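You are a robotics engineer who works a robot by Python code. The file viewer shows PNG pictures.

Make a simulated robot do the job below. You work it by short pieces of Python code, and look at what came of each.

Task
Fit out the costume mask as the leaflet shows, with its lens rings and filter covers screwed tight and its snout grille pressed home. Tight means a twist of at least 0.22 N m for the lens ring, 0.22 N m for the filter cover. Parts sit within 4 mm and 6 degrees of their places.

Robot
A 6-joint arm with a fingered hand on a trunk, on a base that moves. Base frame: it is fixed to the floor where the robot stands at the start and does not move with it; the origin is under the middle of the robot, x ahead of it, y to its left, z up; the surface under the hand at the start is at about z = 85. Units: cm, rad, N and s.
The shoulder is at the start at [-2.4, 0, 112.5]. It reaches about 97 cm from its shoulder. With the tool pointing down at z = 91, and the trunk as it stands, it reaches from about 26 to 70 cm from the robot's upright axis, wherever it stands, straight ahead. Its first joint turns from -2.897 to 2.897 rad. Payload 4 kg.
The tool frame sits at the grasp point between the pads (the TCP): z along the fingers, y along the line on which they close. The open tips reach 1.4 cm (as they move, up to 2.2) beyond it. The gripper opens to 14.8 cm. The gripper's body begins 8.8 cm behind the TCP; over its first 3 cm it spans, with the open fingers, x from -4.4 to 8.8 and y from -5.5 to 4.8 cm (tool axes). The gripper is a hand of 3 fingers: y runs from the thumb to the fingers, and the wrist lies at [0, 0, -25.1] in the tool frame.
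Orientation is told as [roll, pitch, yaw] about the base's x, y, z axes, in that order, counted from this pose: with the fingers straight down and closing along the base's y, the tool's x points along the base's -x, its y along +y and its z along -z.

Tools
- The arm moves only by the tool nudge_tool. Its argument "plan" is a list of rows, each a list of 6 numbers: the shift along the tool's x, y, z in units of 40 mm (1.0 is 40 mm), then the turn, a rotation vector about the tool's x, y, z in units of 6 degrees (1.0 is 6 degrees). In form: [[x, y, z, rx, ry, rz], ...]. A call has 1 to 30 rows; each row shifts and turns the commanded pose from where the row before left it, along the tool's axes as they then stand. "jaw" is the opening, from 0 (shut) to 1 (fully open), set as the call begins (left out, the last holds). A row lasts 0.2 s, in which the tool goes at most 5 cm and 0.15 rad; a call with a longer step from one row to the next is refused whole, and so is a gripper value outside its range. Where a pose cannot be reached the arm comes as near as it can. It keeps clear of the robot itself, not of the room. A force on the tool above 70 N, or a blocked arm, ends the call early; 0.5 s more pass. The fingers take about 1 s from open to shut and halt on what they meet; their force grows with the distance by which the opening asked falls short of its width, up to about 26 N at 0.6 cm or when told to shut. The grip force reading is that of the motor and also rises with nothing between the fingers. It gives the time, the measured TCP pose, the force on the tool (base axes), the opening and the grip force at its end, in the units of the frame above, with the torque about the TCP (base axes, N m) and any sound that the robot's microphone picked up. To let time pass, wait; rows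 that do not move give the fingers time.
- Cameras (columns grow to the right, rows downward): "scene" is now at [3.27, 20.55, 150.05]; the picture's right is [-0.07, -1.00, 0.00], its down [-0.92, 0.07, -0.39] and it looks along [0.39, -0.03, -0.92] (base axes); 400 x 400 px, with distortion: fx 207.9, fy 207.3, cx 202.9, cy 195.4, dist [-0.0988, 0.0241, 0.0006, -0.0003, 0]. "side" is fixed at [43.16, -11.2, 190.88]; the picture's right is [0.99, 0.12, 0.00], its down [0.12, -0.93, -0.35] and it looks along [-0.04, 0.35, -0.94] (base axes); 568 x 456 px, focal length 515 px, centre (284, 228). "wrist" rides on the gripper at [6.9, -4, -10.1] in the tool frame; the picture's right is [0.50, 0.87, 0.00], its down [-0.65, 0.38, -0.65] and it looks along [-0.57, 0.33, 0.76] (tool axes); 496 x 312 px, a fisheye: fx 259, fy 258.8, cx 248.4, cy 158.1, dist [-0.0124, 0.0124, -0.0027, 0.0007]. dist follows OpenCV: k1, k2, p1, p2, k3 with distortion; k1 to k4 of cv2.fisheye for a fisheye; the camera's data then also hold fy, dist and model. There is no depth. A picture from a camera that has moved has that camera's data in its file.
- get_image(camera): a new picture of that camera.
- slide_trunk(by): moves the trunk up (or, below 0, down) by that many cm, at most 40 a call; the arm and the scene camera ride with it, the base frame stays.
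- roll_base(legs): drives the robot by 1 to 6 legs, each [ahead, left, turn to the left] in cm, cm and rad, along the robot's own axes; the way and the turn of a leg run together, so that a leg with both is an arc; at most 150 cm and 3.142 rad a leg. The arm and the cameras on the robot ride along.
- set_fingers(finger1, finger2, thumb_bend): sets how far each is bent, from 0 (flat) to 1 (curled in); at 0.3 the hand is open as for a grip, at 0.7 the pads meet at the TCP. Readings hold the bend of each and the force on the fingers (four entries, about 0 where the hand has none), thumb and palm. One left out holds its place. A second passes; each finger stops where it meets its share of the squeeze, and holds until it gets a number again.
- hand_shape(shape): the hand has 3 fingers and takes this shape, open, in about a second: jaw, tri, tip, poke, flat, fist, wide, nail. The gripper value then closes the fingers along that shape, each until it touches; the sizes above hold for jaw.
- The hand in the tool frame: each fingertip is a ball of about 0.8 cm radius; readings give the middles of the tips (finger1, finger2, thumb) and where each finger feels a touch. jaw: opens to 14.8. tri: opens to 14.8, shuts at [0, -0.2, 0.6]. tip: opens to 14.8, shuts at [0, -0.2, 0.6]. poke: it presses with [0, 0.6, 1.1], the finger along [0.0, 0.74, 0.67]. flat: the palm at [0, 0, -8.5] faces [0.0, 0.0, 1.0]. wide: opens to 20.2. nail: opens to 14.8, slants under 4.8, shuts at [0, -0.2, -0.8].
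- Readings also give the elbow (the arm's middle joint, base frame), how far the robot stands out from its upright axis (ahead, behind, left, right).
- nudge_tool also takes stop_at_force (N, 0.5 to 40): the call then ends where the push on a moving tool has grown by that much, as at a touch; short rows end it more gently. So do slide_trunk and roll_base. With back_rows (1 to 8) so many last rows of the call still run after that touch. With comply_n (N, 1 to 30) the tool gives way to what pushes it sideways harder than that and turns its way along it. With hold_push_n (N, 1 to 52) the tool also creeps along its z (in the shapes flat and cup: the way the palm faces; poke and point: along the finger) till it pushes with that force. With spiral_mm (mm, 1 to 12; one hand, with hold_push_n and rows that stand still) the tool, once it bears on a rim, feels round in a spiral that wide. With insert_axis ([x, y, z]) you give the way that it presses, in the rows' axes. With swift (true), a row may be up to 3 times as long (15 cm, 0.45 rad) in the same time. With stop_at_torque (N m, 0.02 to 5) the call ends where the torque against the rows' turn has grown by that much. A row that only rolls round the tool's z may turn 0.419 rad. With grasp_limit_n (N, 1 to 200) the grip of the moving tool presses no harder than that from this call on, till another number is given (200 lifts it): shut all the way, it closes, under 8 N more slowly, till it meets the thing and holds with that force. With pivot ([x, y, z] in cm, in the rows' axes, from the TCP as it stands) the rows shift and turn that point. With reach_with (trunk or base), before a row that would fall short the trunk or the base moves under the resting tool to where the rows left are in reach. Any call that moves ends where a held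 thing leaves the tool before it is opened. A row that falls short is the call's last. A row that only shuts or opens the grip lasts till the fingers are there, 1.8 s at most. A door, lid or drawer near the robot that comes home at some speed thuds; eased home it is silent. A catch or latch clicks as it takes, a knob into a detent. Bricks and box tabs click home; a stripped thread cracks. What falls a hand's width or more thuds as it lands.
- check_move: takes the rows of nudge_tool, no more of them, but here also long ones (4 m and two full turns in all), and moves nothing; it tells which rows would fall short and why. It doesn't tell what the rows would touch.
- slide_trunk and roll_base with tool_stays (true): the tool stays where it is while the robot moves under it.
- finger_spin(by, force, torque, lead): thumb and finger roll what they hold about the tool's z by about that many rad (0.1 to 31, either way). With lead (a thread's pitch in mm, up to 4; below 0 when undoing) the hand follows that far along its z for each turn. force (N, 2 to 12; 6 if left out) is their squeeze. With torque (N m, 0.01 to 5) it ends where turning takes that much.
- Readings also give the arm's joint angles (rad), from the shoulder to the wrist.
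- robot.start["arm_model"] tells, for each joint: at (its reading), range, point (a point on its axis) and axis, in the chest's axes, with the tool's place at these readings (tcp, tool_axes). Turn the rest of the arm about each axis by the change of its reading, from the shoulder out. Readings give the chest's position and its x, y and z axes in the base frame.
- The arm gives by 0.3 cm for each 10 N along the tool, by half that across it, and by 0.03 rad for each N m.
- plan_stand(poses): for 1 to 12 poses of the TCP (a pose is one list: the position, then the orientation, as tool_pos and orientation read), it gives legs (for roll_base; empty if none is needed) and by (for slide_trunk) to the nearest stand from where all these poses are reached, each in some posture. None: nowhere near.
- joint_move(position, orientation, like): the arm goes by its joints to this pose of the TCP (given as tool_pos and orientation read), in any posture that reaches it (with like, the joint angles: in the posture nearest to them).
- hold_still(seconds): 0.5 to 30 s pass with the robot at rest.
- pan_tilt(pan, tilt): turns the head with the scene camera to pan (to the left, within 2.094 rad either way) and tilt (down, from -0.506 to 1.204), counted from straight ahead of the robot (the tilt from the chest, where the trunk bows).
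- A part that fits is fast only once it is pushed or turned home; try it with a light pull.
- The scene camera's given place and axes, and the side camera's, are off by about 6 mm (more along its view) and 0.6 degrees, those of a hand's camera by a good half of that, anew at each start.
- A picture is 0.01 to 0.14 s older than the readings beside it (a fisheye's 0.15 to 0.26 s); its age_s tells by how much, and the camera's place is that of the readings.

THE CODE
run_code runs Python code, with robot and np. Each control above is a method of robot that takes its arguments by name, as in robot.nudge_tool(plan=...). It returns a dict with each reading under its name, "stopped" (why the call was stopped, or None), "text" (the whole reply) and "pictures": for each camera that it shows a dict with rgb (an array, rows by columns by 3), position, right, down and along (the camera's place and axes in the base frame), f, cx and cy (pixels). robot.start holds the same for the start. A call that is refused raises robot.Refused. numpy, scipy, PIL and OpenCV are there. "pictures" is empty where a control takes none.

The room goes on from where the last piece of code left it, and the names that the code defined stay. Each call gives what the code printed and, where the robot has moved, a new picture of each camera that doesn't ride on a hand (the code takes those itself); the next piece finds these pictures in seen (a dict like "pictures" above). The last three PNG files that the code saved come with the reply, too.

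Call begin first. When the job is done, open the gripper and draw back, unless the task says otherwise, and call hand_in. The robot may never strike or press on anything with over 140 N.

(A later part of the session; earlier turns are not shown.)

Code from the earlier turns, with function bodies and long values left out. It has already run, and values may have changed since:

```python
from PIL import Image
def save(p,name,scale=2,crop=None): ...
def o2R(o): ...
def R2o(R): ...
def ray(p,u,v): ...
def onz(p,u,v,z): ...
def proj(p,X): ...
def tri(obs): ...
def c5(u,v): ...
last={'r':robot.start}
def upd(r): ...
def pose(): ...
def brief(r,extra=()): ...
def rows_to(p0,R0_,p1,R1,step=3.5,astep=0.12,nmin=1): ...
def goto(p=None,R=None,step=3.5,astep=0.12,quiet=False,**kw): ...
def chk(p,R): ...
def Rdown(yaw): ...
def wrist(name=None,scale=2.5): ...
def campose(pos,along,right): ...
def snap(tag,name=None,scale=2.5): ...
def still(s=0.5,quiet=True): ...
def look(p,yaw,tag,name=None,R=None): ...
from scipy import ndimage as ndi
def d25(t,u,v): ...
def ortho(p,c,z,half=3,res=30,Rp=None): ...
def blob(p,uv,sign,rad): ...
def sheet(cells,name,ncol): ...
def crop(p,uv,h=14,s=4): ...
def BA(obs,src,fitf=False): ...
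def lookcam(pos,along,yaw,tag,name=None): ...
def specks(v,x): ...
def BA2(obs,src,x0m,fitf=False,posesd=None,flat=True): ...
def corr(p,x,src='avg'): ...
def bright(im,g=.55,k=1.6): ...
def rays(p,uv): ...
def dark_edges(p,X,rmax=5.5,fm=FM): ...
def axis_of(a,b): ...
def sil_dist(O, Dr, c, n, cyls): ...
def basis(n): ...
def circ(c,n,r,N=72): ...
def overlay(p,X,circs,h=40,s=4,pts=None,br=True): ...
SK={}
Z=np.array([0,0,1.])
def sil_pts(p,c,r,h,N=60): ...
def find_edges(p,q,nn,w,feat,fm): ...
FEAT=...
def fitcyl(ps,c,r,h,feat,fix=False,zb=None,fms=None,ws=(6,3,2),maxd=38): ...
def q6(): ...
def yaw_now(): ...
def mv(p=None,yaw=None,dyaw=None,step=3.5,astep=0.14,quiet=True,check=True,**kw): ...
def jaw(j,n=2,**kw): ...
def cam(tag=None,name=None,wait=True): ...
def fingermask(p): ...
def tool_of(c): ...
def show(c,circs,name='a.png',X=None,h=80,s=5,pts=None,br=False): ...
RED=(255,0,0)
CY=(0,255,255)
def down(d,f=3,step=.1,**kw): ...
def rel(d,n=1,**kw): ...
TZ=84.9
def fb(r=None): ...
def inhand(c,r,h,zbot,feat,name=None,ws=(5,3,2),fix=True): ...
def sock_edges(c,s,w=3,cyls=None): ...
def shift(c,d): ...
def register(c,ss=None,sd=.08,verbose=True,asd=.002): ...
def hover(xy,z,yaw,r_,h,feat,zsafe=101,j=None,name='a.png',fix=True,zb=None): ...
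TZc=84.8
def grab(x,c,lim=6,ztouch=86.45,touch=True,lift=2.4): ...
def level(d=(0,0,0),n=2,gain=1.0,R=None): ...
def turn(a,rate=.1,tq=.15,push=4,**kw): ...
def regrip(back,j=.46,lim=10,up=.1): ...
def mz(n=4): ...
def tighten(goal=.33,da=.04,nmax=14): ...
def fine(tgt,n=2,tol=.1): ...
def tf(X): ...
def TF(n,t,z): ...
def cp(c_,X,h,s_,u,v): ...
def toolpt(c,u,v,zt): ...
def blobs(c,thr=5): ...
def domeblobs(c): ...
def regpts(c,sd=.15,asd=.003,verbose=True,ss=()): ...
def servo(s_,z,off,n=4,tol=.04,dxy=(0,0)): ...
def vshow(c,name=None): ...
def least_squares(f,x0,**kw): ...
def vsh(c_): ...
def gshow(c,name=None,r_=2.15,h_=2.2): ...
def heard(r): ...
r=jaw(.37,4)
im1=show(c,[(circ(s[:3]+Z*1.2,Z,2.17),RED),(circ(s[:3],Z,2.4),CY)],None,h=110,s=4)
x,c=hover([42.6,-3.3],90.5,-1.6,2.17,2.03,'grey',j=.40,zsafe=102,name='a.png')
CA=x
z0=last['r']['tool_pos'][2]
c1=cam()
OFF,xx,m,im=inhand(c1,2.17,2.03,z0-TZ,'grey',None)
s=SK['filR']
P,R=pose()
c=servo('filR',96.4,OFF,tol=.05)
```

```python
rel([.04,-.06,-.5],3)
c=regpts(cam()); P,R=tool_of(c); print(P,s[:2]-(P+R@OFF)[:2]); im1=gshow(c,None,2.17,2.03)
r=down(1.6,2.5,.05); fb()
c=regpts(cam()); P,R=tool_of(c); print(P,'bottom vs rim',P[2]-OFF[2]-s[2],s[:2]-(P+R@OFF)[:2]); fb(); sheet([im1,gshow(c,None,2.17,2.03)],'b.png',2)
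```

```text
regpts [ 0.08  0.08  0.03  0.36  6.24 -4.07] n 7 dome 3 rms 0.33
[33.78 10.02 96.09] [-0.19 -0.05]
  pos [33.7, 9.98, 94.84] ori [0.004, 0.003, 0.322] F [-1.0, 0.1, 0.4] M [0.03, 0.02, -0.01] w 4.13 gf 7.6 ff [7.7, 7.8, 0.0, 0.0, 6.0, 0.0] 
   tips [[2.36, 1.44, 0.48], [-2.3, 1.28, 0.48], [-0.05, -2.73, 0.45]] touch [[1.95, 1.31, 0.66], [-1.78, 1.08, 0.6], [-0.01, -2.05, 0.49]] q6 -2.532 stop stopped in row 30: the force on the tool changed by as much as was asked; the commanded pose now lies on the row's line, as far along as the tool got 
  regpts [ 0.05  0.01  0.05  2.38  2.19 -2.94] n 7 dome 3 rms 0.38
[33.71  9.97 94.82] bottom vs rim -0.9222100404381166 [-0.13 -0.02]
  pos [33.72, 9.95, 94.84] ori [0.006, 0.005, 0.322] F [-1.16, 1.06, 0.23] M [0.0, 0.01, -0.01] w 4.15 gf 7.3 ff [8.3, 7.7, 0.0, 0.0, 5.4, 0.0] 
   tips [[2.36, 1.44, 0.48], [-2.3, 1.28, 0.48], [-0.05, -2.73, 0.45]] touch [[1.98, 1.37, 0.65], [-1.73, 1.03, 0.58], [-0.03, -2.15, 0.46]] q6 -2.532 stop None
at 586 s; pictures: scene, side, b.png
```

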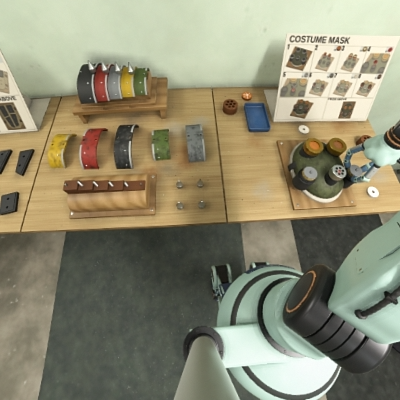

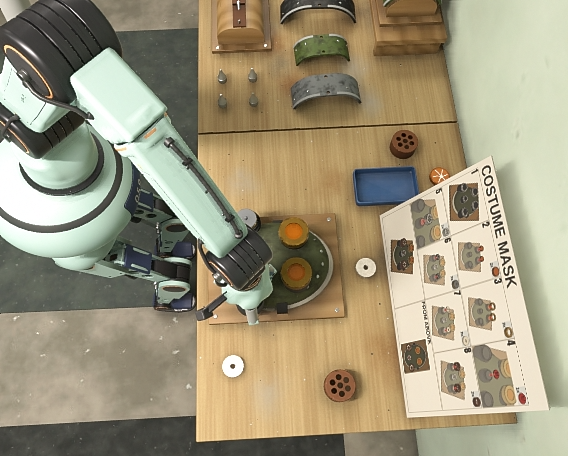

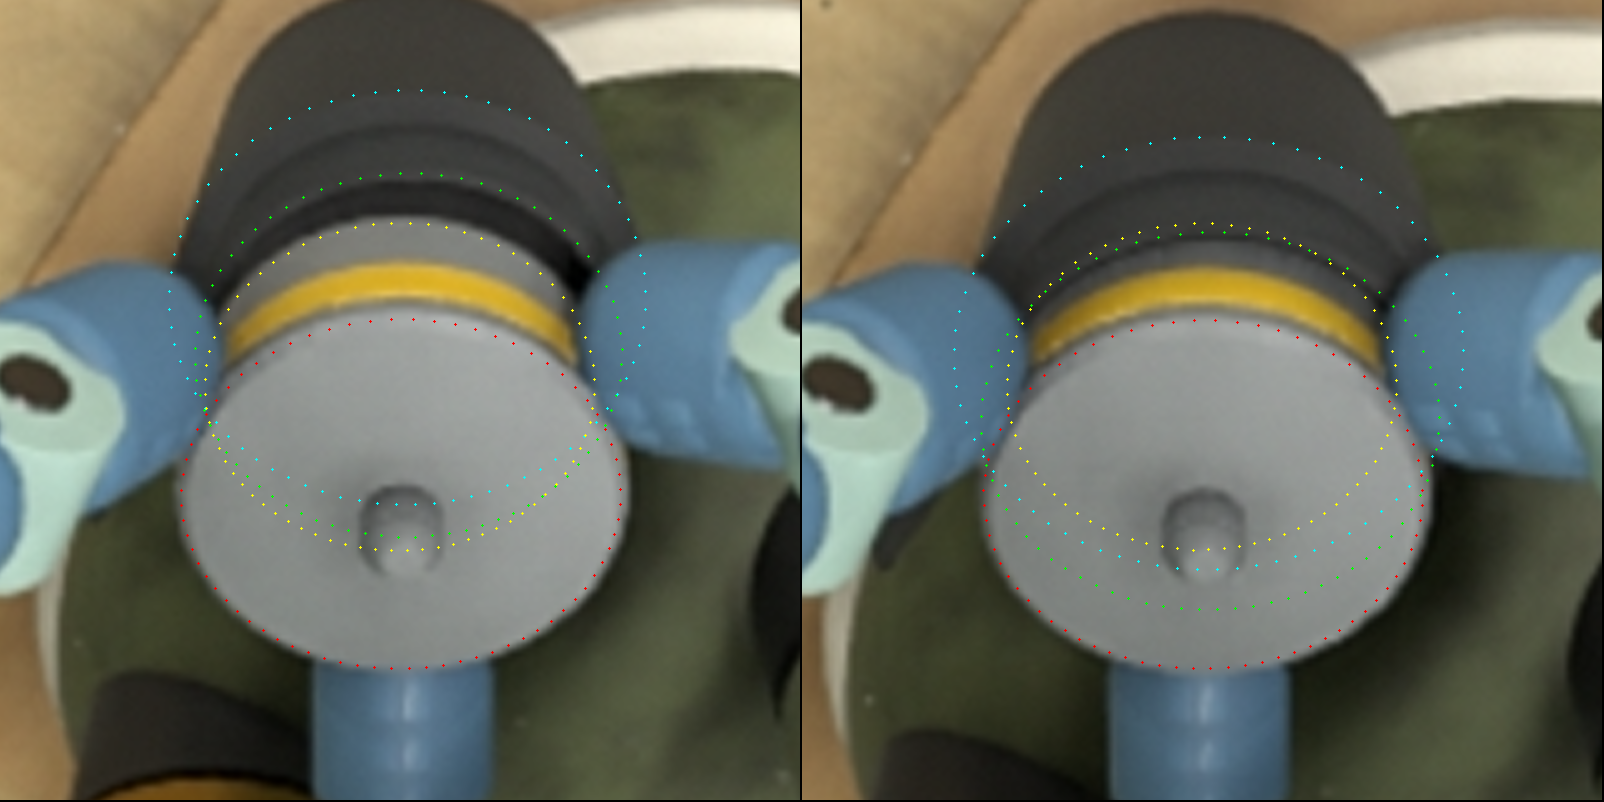

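```python
r=jaw(.37,4); fb(); print(heard(r))
rel([0,0,5],4); c=regpts(cam())
im1=show(c,[(circ(s[:3]+Z*1.2,Z,2.17),RED),(circ(s[:3],Z,2.4),CY)],None,h=110,s=4)
FEAT['white']=lambda g:-200*(g[...,0]-g[...,2])/(g[...,0]+g[...,2]+10)
x,c=hover([31.73,-2.7],89,-1.0,2.15,.7,'white',j=.40,zsafe=102,name='a.png'); PA=x
x2,E,m=fitcyl([c],x[:2],2.15,.7,'white',zb=TZc); print(x2,m)
Image.fromarray(im1).save('c.png')
```

```text
pos [33.77, 10.0, 94.9] ori [0.004, 0.003, 0.322] F [-0.54, 0.25, -0.01] M [0.03, 0.01, -0.03] w 5.58 gf 0.2 ff [0.0, 0.0, 0.0, 0.0, 0.0, 0.0] 
   tips [[2.96, 1.8, 0.64], [-3.16, 1.83, 0.59], [-0.04, -3.59, 0.54]] touch None q6 -2.532 stop None 
[]
  regpts [ 0.04 -0.13  0.08  0.01  1.05 -3.53] n 3 dome 2 rms 0.16
fit [31.88 -2.59  2.15  0.7 ] 0.015 58 tool [31.66 -2.63 89.05] [31.63, -2.67, 89.07]
[31.86 -2.58  2.13  0.76] 0.010823757863610894
at 594 s; pictures: scene, side, a.png, c.png
```

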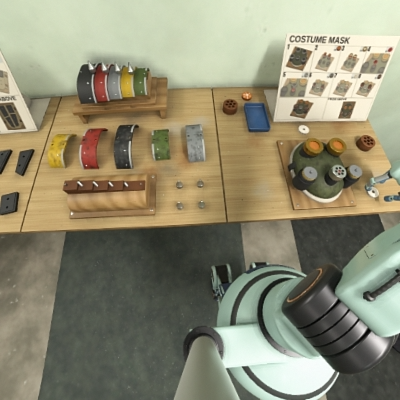

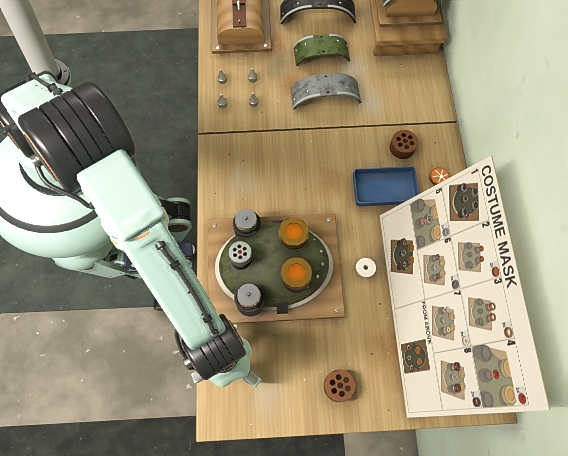

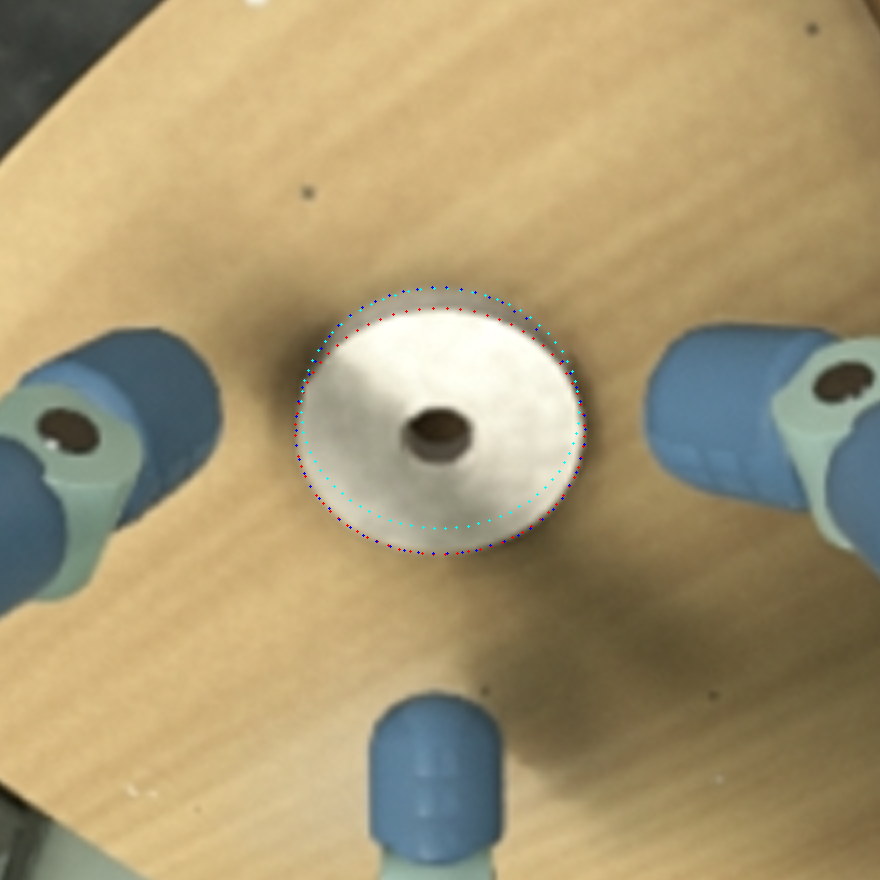

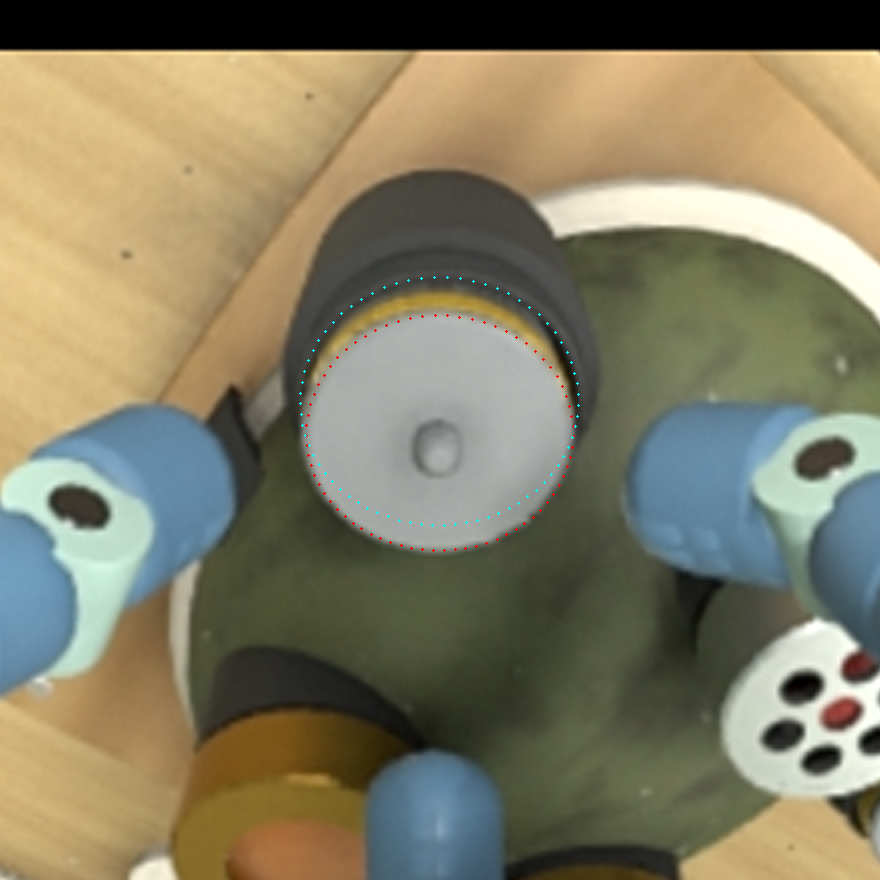

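```python
upd(robot.hand_shape(shape='nail')); jaw(.335,3); fb()
c=fine([PA[0],PA[1],86.4],n=2,tol=.08); fb()
x,E,m=fitcyl([c],PA[:2],2.13,.72,'white',fix=True,zb=TZc); print(x,m,tool_of(c)[0])
cc=np.r_[x[:2],TZc+.72]; show(c,[(circ(cc,Z,x[2]),RED),(circ(cc-Z*x[3],Z,x[2]),CY)],'b.png',pts=E[0],h=110,s=4);
```

```text
pos [31.63, -2.67, 89.07] ori [-0.001, -0.003, -0.996] F [-0.03, -0.08, 0.05] M [-0.01, 0.01, -0.01] w 4.98 gf 0.2 ff [0.0, 0.0, 0.1, 0.1, 0.0, 0.0] 
   tips [[2.84, 1.65, -0.67], [-2.74, 1.59, -0.69], [-0.02, -3.32, -0.76]] touch None q6 -1.461 stop None 
  fine [31.67 -2.64 89.11] [-1.1 -3.8 -1. ] err [ 0.21  0.05 -2.71]
  fine [31.89 -2.53 86.41] [-1.4 -3.4 -1. ] err [-0.   -0.06 -0.01]
  pos [31.82, -2.51, 86.43] ori [-0.001, -0.003, -0.996] F [0.1, -0.02, 0.07] M [-0.02, -0.03, 0.02] w 4.98 gf 0.0 ff [0.0, 0.0, 0.0, 0.0, 0.0, 0.0] 
   tips [[2.84, 1.65, -0.67], [-2.74, 1.59, -0.69], [-0.02, -3.32, -0.76]] touch None q6 -1.463 stop None 
[31.88 -2.6   2.14  0.72] 0.012313074738596351 [31.89 -2.53 86.29]
at 600 s; pictures: scene, side, b.png
```

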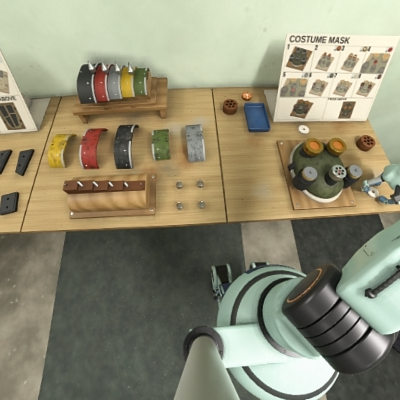

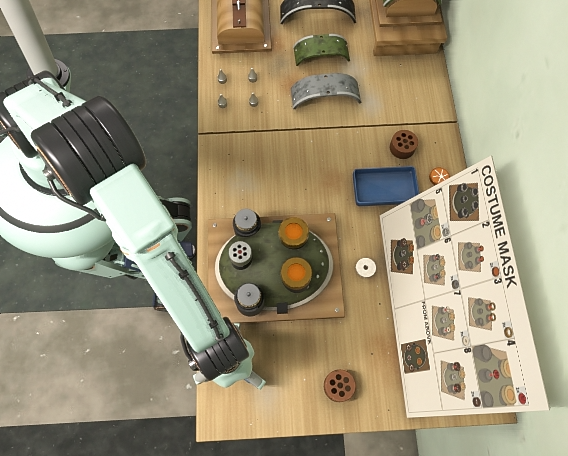

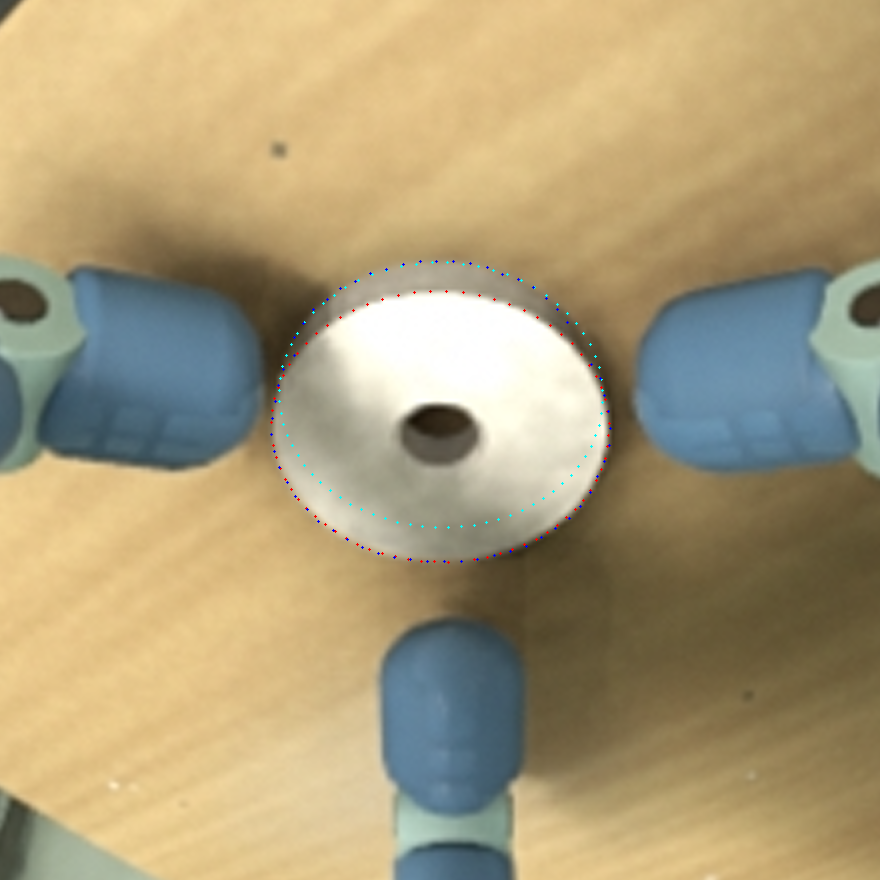

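```python
r=down(1.8,2.5,.06); fb()
r=upd(robot.nudge_tool(plan=[[0]*6]*5,jaw=0,grasp_limit_n=5,hold_push_n=2)); fb(); z0=r['tool_pos'][2]
c=cam(); im1=crop(c,(245,150),80,5); zc0=tool_of(c)[0][2]
rel([0,0,.8],3); fb(); c1=cam(); still(1.5); fb(); c1=cam(); sheet([im1,crop(c1,(245,150),80,5)],'a.png',2); print(z0,zc0)
```

```text
pos [31.92, -2.73, 85.16] ori [-0.001, -0.003, -0.996] F [-0.3, 0.9, 0.2] M [0.02, -0.01, 0.0] w 5.0 gf 0.1 ff [0.1, 0.4, 0.1, 0.1, 0.0, 0.0] 
   tips [[2.84, 1.65, -0.67], [-2.74, 1.59, -0.69], [-0.02, -3.32, -0.76]] touch None q6 -1.47 stop stopped in row 21: the force on the tool changed by as much as was asked; the commanded pose now lies on the row's line, as far along as the tool got 
  pos [31.82, -2.69, 84.89] ori [-0.001, -0.005, -0.996] F [0.08, -0.24, 1.95] M [-0.01, 0.03, -0.01] w 3.81 gf 5.0 ff [4.3, 4.8, 0.0, 0.0, 5.4, 0.1] 
   tips [[2.34, 1.47, -0.92], [-2.32, 1.48, -0.81], [-0.03, -2.56, -0.82]] touch [[1.88, 1.0, -0.89], [-1.85, 1.13, -0.71], [-0.12, -2.1, -0.63]] q6 -1.47 stop None 
  pos [31.95, -2.85, 85.65] ori [-0.001, -0.003, -0.996] F [0.0, 0.5, 0.2] M [-0.02, 0.01, 0.0] w 3.82 gf 4.9 ff [4.1, 4.0, 0.1, 0.0, 4.7, 0.0] 
   tips [[2.34, 1.47, -0.92], [-2.32, 1.48, -0.81], [-0.03, -2.56, -0.82]] touch [[1.86, 1.05, -0.78], [-1.68, 1.12, -0.81], [-0.08, -2.02, -0.9]] q6 -1.466 stop None 
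  pos [31.94, -2.85, 85.64] ori [-0.001, -0.003, -0.996] F [0.29, 0.0, -0.16] M [0.0, -0.02, 0.0] w 3.77 gf 5.1 ff [3.7, 3.8, 0.0, 0.0, 4.1, 0.0] 
   tips [[2.28, 1.47, -0.81], [-2.32, 1.48, -0.81], [-0.03, -2.56, -0.82]] touch [[1.87, 0.93, -0.82], [-1.7, 1.14, -0.81], [-0.08, -1.97, -0.84]] q6 -1.466 stop None 
84.89 84.8761352540141
at 611 s; pictures: scene, side, a.png
```

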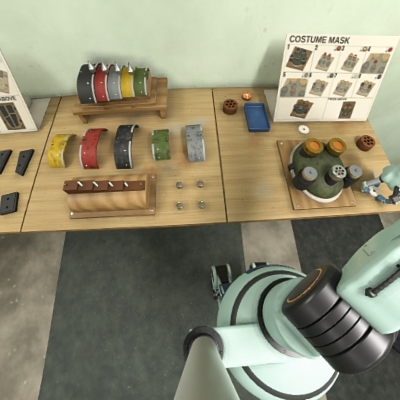

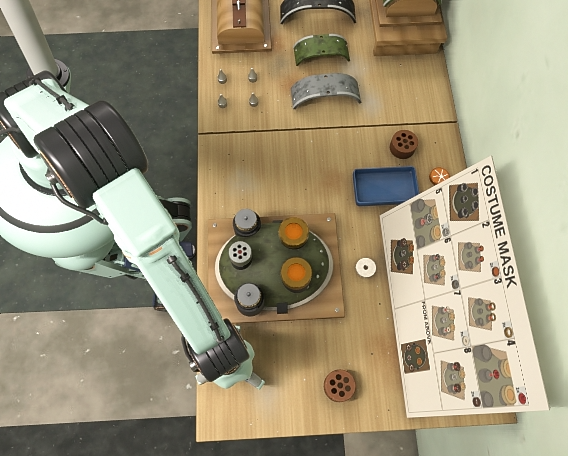

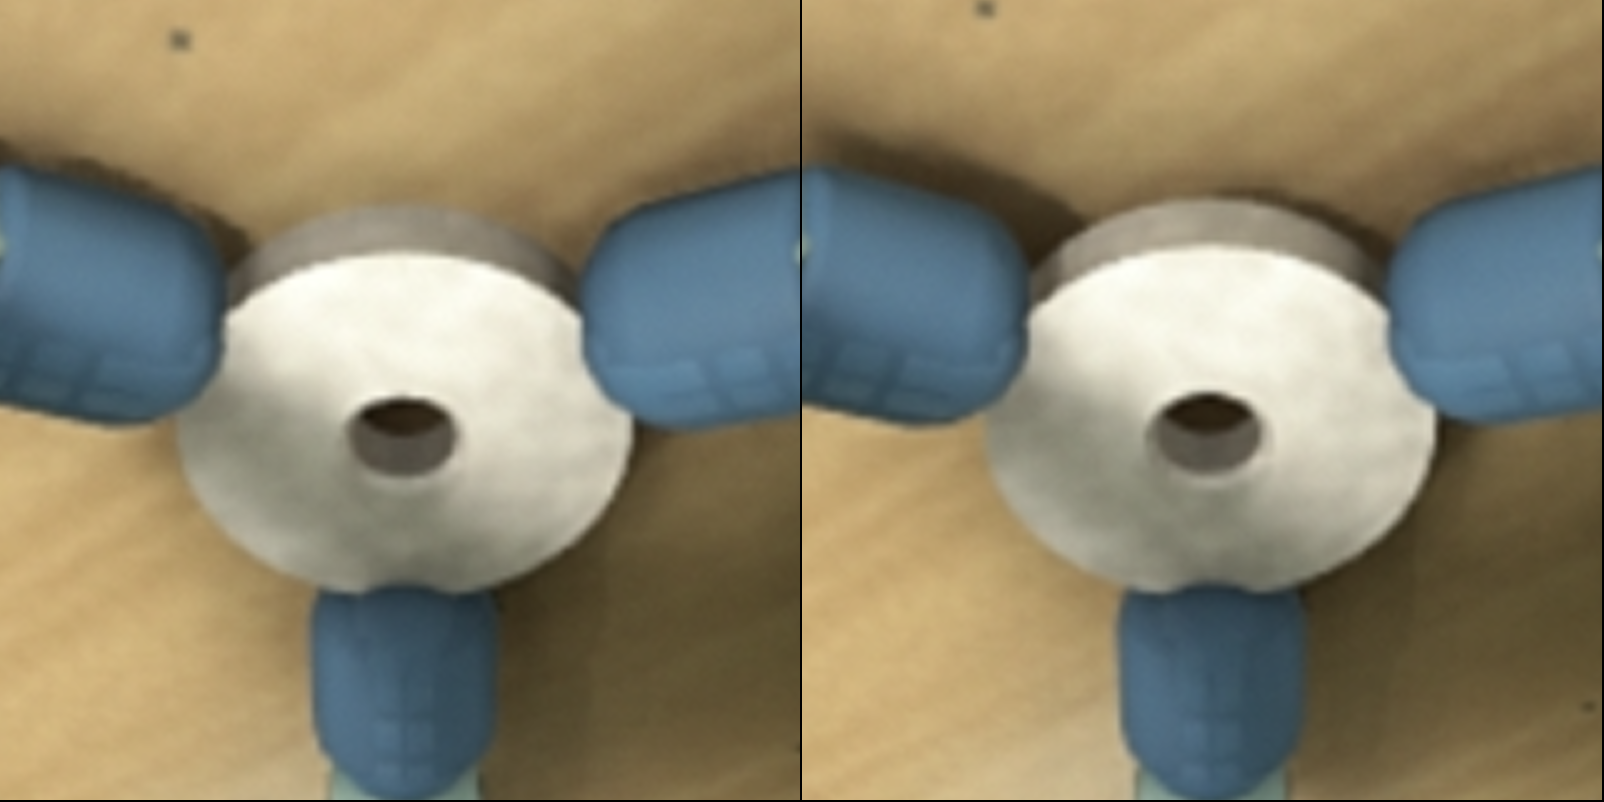

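```python
im1=crop(c1,(245,150),80,5)
rel([0.6,0,.3],2); rel([-0.6,0,0],1); still(4); fb(); c2=cam(); im2=crop(c2,(245,150),80,5)
OFF,xx,m,im=inhand(c2,2.13,.72,.1,'white',None); print(OFF,xx,m)
print(inhand(c1,2.13,.72,.1,'white',None)[:3])
sheet([im2,im],'b.png',2)
```

```text
pos [31.82, -2.67, 85.89] ori [0.0, -0.002, -0.993] F [0.01, -0.12, -0.04] M [0.03, 0.02, -0.01] w 3.75 gf 4.6 ff [3.7, 4.0, 0.0, 0.0, 3.7, 0.0] 
   tips [[2.25, 1.48, -0.75], [-2.32, 1.48, -0.81], [-0.03, -2.56, -0.82]] touch [[1.81, 1.12, -0.82], [-1.69, 1.26, -0.76], [-0.07, -2.08, -0.76]] q6 -1.466 stop None 
[0.1  0.16 0.1 ] [-0.1   0.16  2.13  0.72] 0.009338841806189862
(array([0.11, 0.13, 0.1 ]), array([-0.11,  0.13,  2.15,  0.72]), np.float64(0.011914719861353413))
at 617 s; pictures: scene, side, b.png
```

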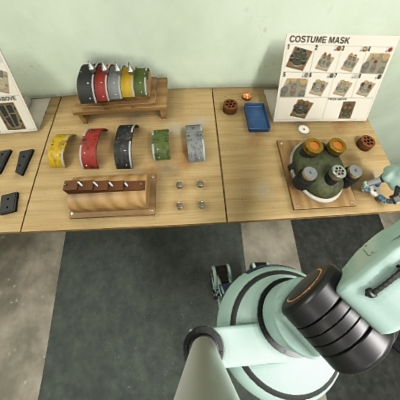

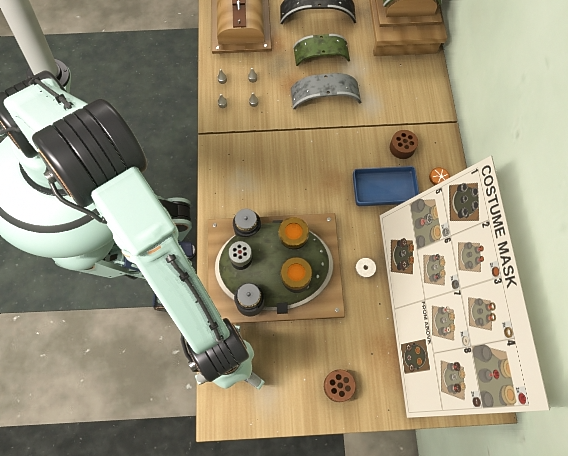

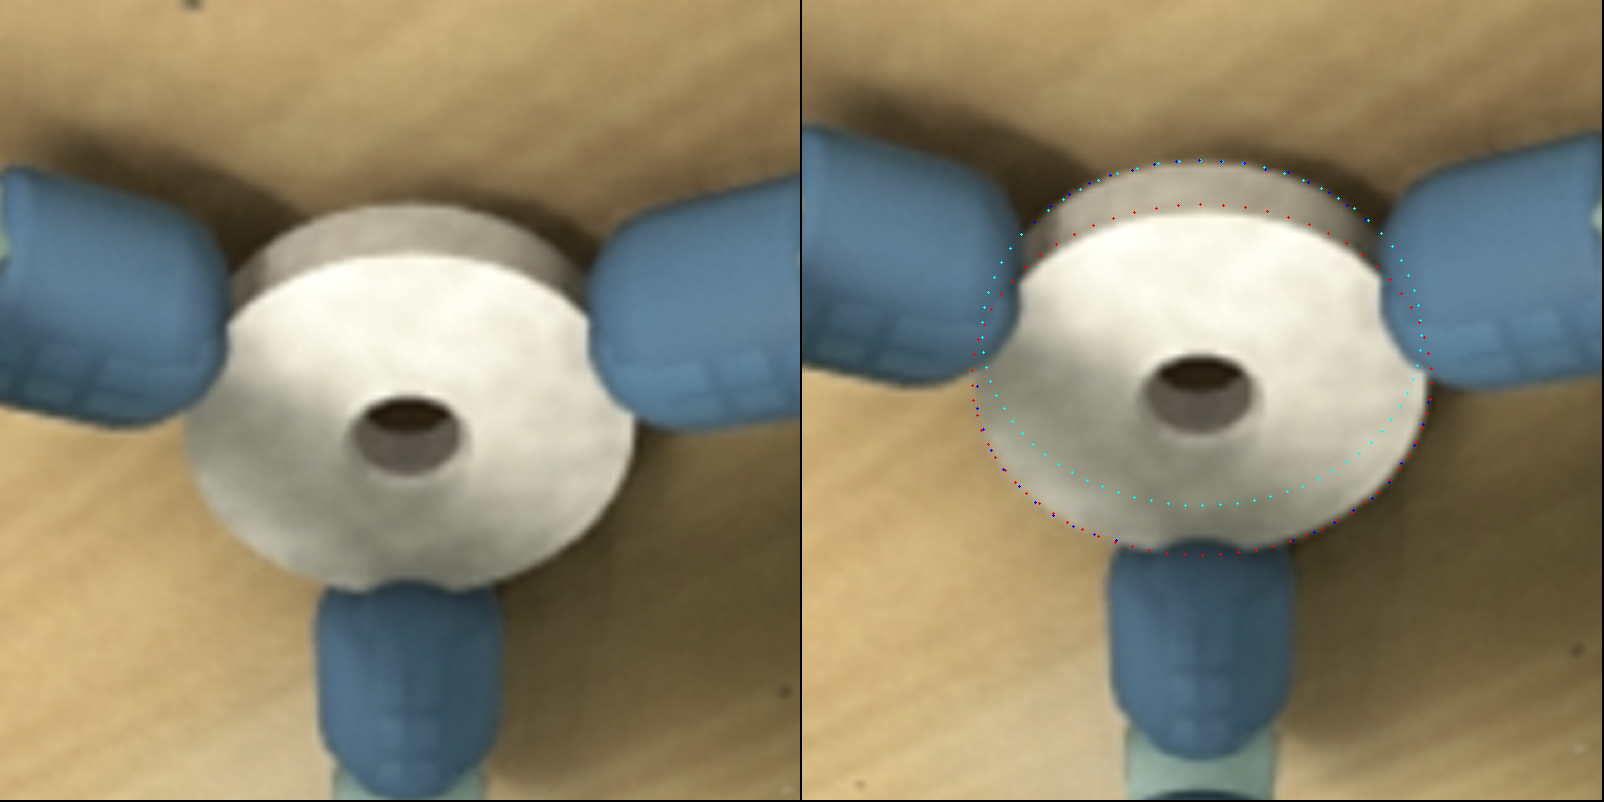

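```python
def padprof(c):
    y=c['rgb'].astype(float).mean(2); col=y[:,244:251].mean(1); d=ndi.gaussian_filter1d(col,.7,order=1)
    def pk(a,b,sg):
        j=a+np.argmax(sg*d[a:b]); return j+(d[j-1]-d[j+1])/2/(d[j-1]-2*d[j]+d[j+1])
    col=y[:,268:273].mean(1); d2=ndi.gaussian_filter1d(col,.7,order=1); j=176+np.argmax(-d2[176:196])
    return np.round([pk(114,128,1),pk(143,156,-1),pk(158,172,1),j+(d2[j-1]-d2[j+1])/2/(d2[j-1]-2*d2[j]+d2[j+1])],2)
print(padprof(c),padprof(c1),padprof(c2))
for i in range(4):
    still(2); c3=cam(); print(padprof(c3),last['r']['width'],last['r']['finger forces'])
for i in range(2):
    rel([1.5,0,0],1); rel([-1.5,0,0],1); c3=cam(); print(padprof(c3),last['r']['width'],last['r']['finger forces'])
Image.fromarray(crop(c3,(245,150),80,5)).save('a.png')
```

```text
[120.77 149.79 165.15 184.44] [119.18 148.73 164.74 184.15] [120.91 149.64 164.94 183.91]
[120.08 149.66 165.11 184.77] 3.8 [4.6, 4.5, 0.0, 0.0, 3.4, 0.0]
[120.68 149.89 165.21 184.65] 3.85 [4.0, 4.3, 0.0, 0.0, 4.0, 0.0]
[120.77 149.89 165.23 184.61] 3.85 [4.0, 4.2, 0.0, 0.1, 4.1, 0.1]
[120.15 149.78 165.14 184.48] 3.84 [4.2, 4.1, 0.0, 0.0, 4.0, 0.0]
[120.22 149.78 165.14 184.46] 3.84 [4.3, 4.2, 0.1, 0.0, 4.1, 0.0]
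[121.1  149.86 164.98 183.8 ] 3.79 [4.2, 3.6, 0.1, 0.1, 3.7, 0.0]
at 631 s; pictures: scene, side, a.png
```

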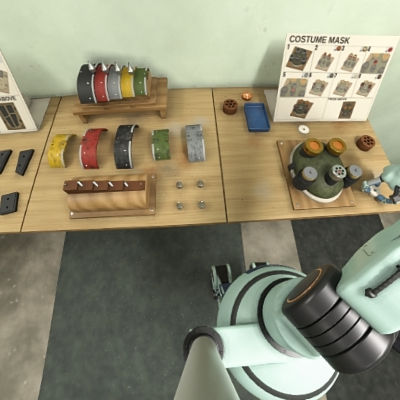

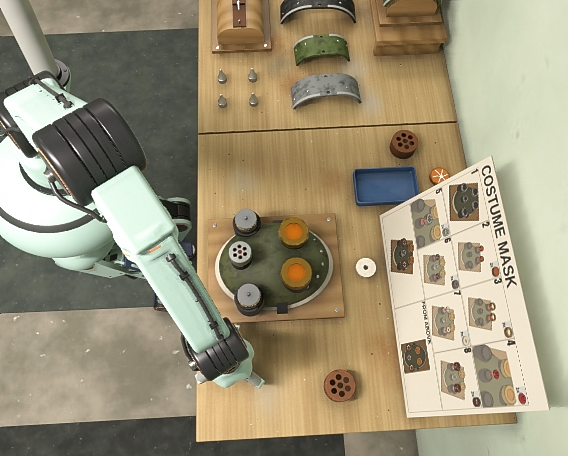

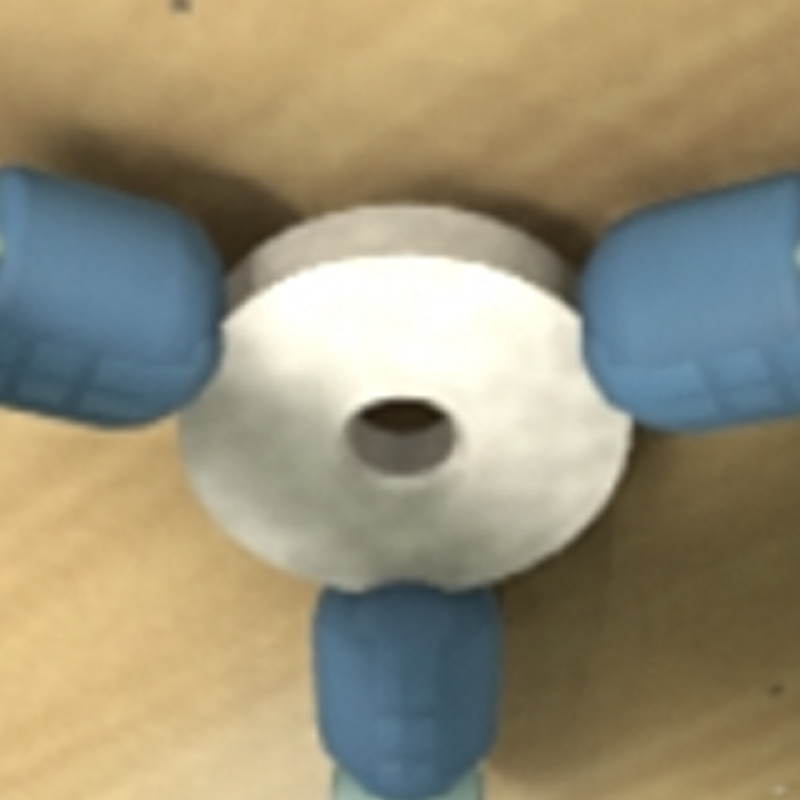

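```python
s=SK['filR']; P,R=pose(); mv([P[0],P[1],99],step=2); mv([P[0],P[1]+2,99],0.33,astep=.1); mv([*s[:2],99],0.33,step=2); fb()
c=regpts(cam()); OFF,xx,m,im=inhand(c,2.13,.76,.05,'white',None); print(OFF,xx,m)
hole=toolpt(c,165+403/5,70+437/5,-.71); print(hole)
P,R=tool_of(c)
im2=show(c,[(circ(s[:3]+Z*1.2,Z,2.17),RED),(circ(s[:3]+Z*1.2,Z,.39,20),CY),(circ(s[:3]+Z*1.75,Z,.39,20),CY)],None,h=80,s=5); sheet([im,im2],'b.png',2)
```

```text
pos [33.75, 10.12, 98.79] ori [0.004, -0.005, 0.325] F [0.6, 0.1, 0.3] M [-0.04, 0.02, 0.0] w 3.78 gf 5.3 ff [3.9, 3.7, 0.0, 0.0, 3.4, 0.1] 
   tips [[2.27, 1.39, -0.88], [-2.26, 1.39, -0.89], [0.01, -2.65, -0.82]] touch [[1.77, 1.03, -0.74], [-1.67, 1.23, -0.78], [-0.08, -2.03, -0.81]] q6 -2.536 stop None 
  regpts [ 0.09 -0.06  0.13  0.25  5.56 -1.4 ] n 4 dome 2 rms 0.30
[0.1  0.07 0.05] [-0.1   0.07  2.13  0.76] 0.009755675719029026
[ 0.18  0.04 -0.71]
at 638 s; pictures: scene, side, b.png
```

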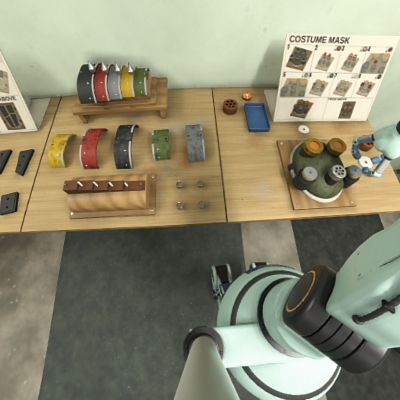

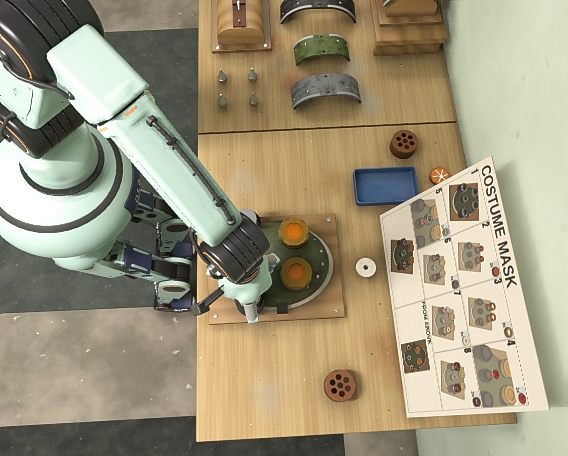

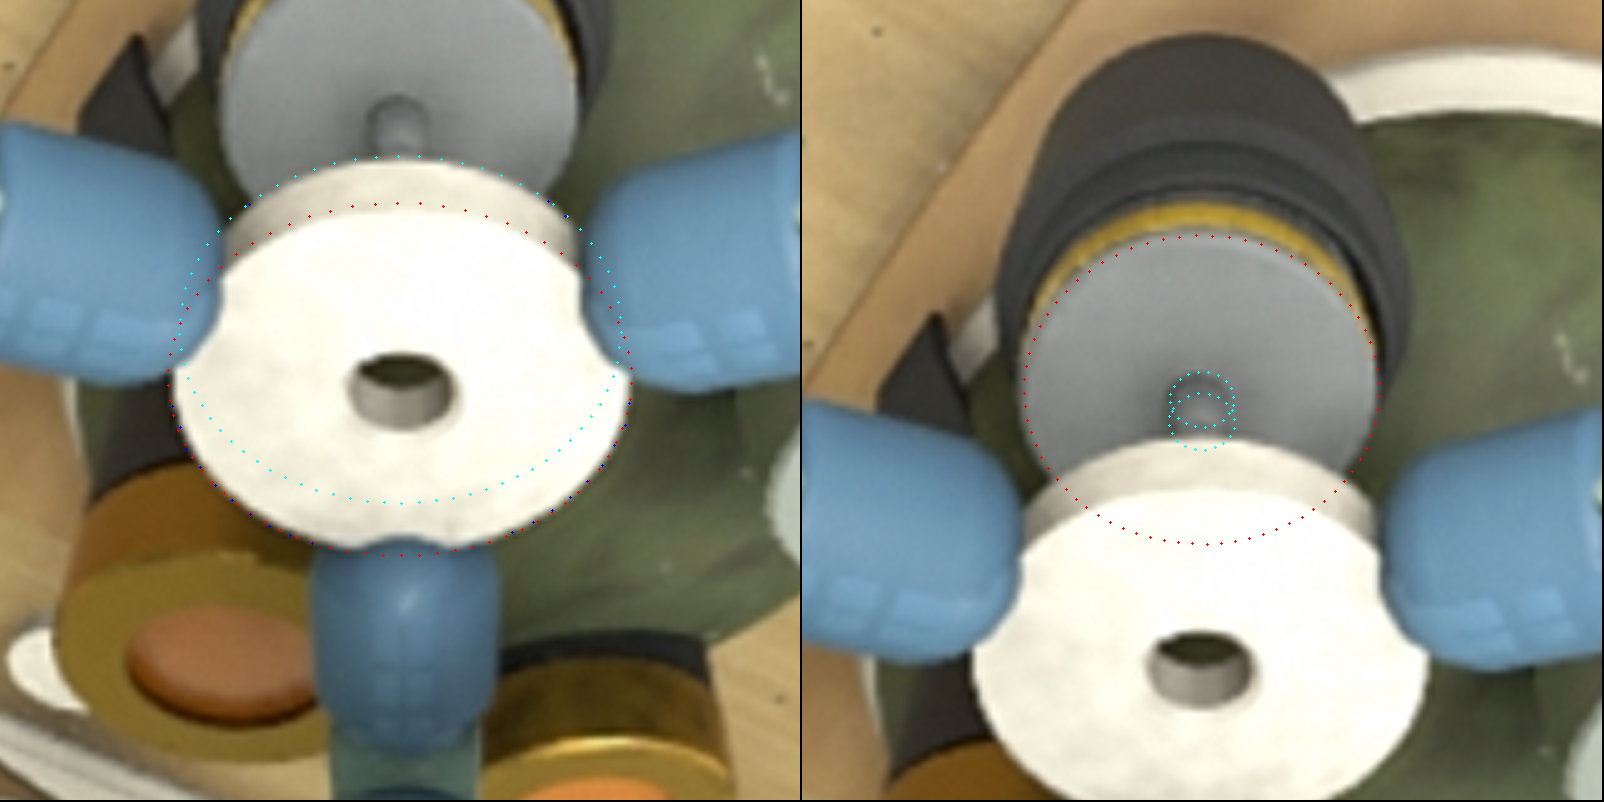

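```python
OFF=np.array([.11,.06,.05])
c=servo('filR',96.0,OFF,tol=.05,dxy=(.04,-.03),n=2)
c=servo('filR',95.5,OFF,tol=.05,dxy=(.04,-.03),n=3)
def pshow(c,name=None,dxy=(0,0)):
    P,R=tool_of(c); B=P+R@OFF; cc=s[:3]+np.r_[dxy,1.2]
    return show(c,[(circ(cc,Z,2.17),RED),(circ(cc+Z*.55,Z,.39,20),RED),(circ(B,Z,2.12),CY),(circ(B+Z*.76,Z,2.12),CY),(circ(B+Z*.76,Z,.52,20),CY)],name,X=B,h=70,s=6)
pshow(c,'a.png',(.04,-.03)); fb()
```

```text
regpts [ 0.11  0.    0.1  -3.24  4.79  0.09] n 5 dome 2 rms 0.49
  tool [33.76 10.14 98.78] read [33.75, 10.11, 98.79] [0.006, -0.005, 0.327] err [-0.09 -0.12 -2.78]
  regpts [ 0.08 -0.05 -0.    1.99  3.13  0.66] n 6 dome 2 rms 0.17
  tool [33.56 10.06 96.15] read [33.55, 10.1, 96.23] [0.006, -0.005, 0.327] err [ 0.11 -0.03 -0.15]
  regpts [ 0.01 -0.1   0.06  0.41  3.82 -2.41] n 6 dome 2 rms 0.37
  tool [33.64 10.   96.17] read [33.67, 10.07, 96.15] [0.006, -0.005, 0.327] err [ 0.03  0.02 -0.17]
  regpts [ 0.03 -0.11  0.06  0.56  4.31 -1.25] n 7 dome 2 rms 0.35
  tool [33.65 10.   96.17] read [33.67, 10.07, 96.15] [0.006, -0.005, 0.327] err [ 0.02  0.03 -0.67]
  regpts [ 0.03 -0.18  0.08 -0.27  2.87  1.69] n 8 dome 3 rms 0.30
  tool [33.59 10.11 95.51] read [33.55, 10.22, 95.45] [0.006, -0.005, 0.327] err [ 0.08 -0.08 -0.01]
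  regpts [-0.02 -0.1  -0.02 -0.79  2.3   0.14] n 8 dome 3 rms 0.28
  tool [33.73 10.05 95.48] read [33.84, 10.05, 95.51] [0.006, -0.005, 0.327] err [-0.06 -0.02  0.02]
  regpts [-0.01 -0.12 -0.02  0.58  2.8  -0.19] n 7 dome 2 rms 0.20
  tool [33.74 10.04 95.48] read [33.84, 10.05, 95.51] [0.006, -0.005, 0.327] err [-0.07 -0.02  0.02]
  pos [33.84, 10.05, 95.51] ori [0.006, -0.005, 0.327] F [0.04, 0.38, -0.3] M [-0.04, -0.01, -0.01] w 3.76 gf 4.7 ff [3.8, 3.7, 0.0, 0.0, 3.4, 0.0] 
   tips [[2.23, 1.4, -0.78], [-2.34, 1.4, -0.77], [0.01, -2.65, -0.82]] touch [[1.82, 1.0, -0.8], [-1.66, 1.21, -0.74], [-0.04, -1.98, -0.79]] q6 -2.55 stop None
at 646 s; pictures: scene, side, a.png
```

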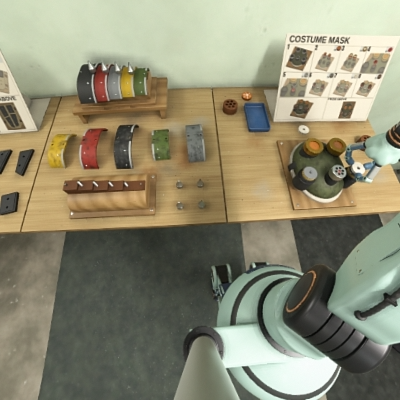

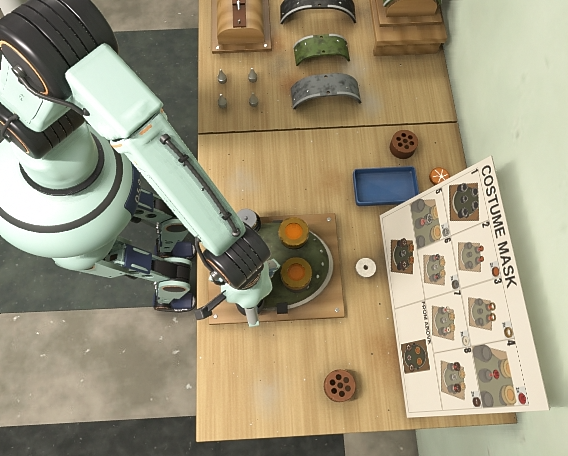

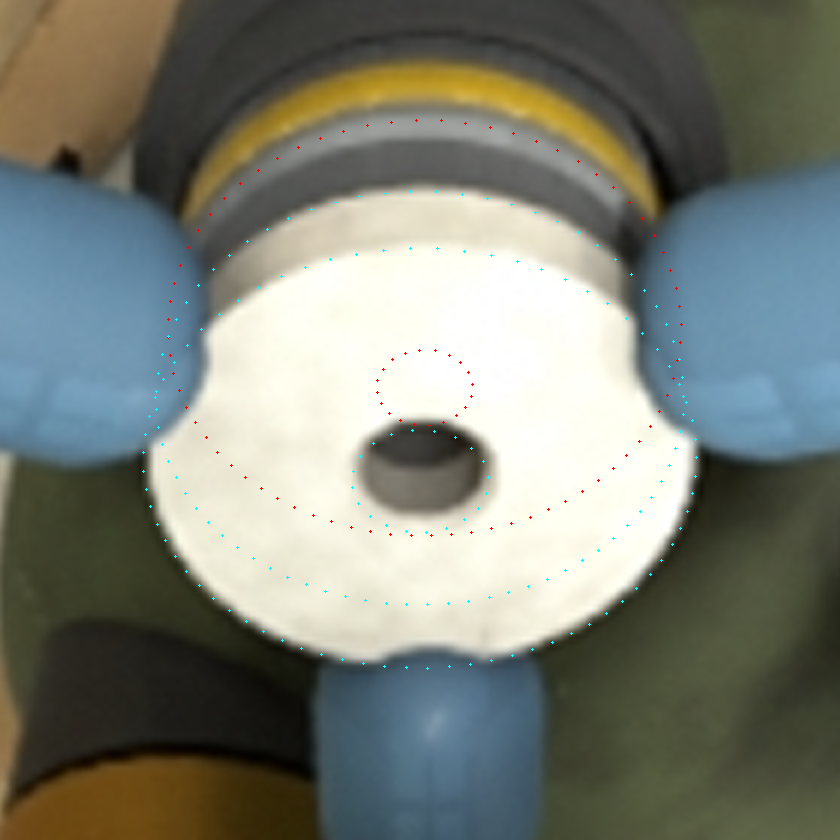

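```python
r=down(1.3,2.0,.04); fb()
c=regpts(cam()); P,R=tool_of(c); print(P,'bottom vs cartridge top',P[2]-OFF[2]-s[2]-1.2,s[:2]-(P+R@OFF)[:2]); fb(); pshow(c,'b.png',(.04,-.03));
```

```text
pos [33.74, 10.05, 94.77] ori [0.004, -0.005, 0.327] F [0.4, 0.2, 1.2] M [0.03, -0.01, 0.03] w 3.79 gf 5.2 ff [3.9, 4.3, 0.0, 0.0, 4.0, 0.0] 
   tips [[2.34, 1.44, -0.87], [-2.34, 1.4, -0.77], [0.01, -2.65, -0.82]] touch [[1.82, 1.15, -0.76], [-1.71, 1.22, -0.79], [-0.12, -1.99, -0.76]] q6 -2.553 stop stopped in row 21: the force on the tool changed by as much as was asked; the commanded pose now lies on the row's line, as far along as the tool got 
  regpts [ 0.04 -0.19 -0.01  1.45  4.54 -2.47] n 6 dome 2 rms 0.37
[33.71  9.93 94.75] bottom vs cartridge top 0.15211611195308028 [-0.08  0.12]
  pos [33.74, 10.05, 94.77] ori [0.004, -0.005, 0.327] F [0.4, 0.2, 0.33] M [0.03, 0.02, -0.01] w 3.79 gf 5.3 ff [3.8, 4.3, 0.0, 0.1, 3.9, 0.0] 
   tips [[2.34, 1.44, -0.87], [-2.34, 1.4, -0.77], [0.01, -2.65, -0.82]] touch [[1.81, 1.07, -0.8], [-1.64, 1.11, -0.78], [-0.17, -2.0, -0.82]] q6 -2.553 stop None
at 651 s; pictures: scene, side, b.png
```

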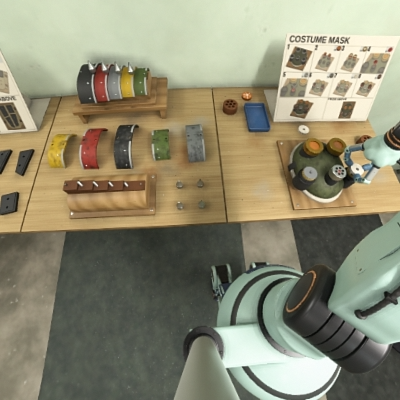

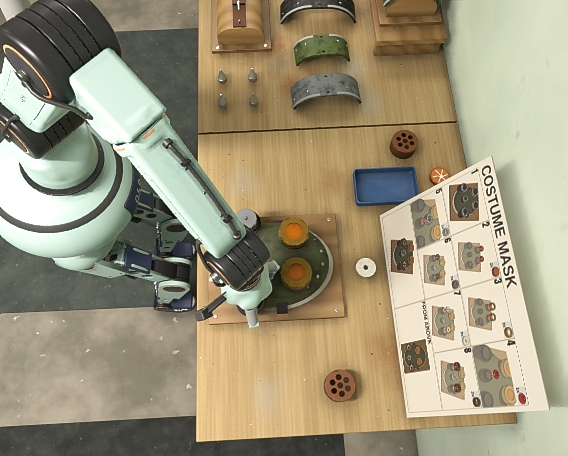

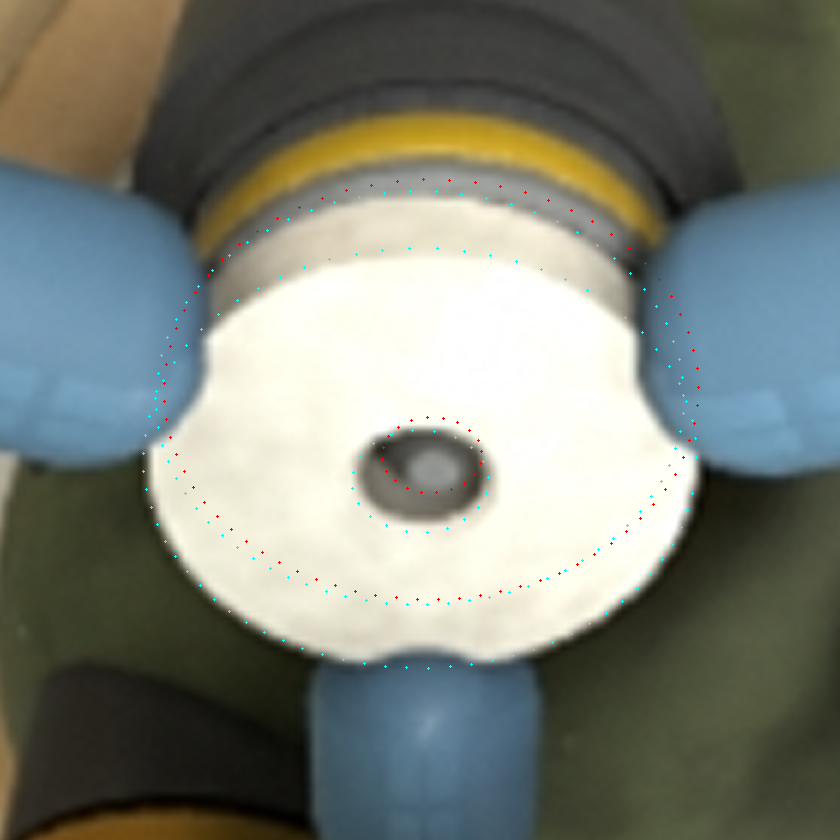

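```python
r=jaw(.335,4); fb()
c=regpts(cam()); im1=pshow(c,None,(.04,-.03))
rel([0,0,4.5],4); c=regpts(cam())
x,E,m=fitcyl([c],s[:2],2.12,.76,'white',fix=True,zb=s[2]+1.2); print(x,m)
im2=show(c,[(circ(s[:3]+Z*1.96,Z,2.12),RED),(circ(s[:3]+Z*1.2,Z,2.17),CY)],None,h=70,s=6); sheet([im1,im2],'c.png',2)
```

```text
pos [33.75, 10.05, 94.75] ori [0.006, -0.005, 0.327] F [-0.18, -0.28, 0.28] M [0.01, 0.04, 0.01] w 4.98 gf 0.0 ff [0.0, 0.1, 0.1, 0.0, 0.0, 0.0] 
   tips [[2.82, 1.55, -0.69], [-2.86, 1.62, -0.74], [-0.05, -3.16, -0.73]] touch None q6 -2.553 stop None 
  regpts [ 0.03 -0.17  0.    0.16  3.41 -0.41] n 8 dome 3 rms 0.28
  regpts [ 0.03 -0.03  0.09 -3.92  0.75 -1.38] n 5 dome 2 rms 0.46
[33.54 10.04  2.27  0.76] 0.031626265339836326
at 655 s; pictures: scene, side, c.png
```

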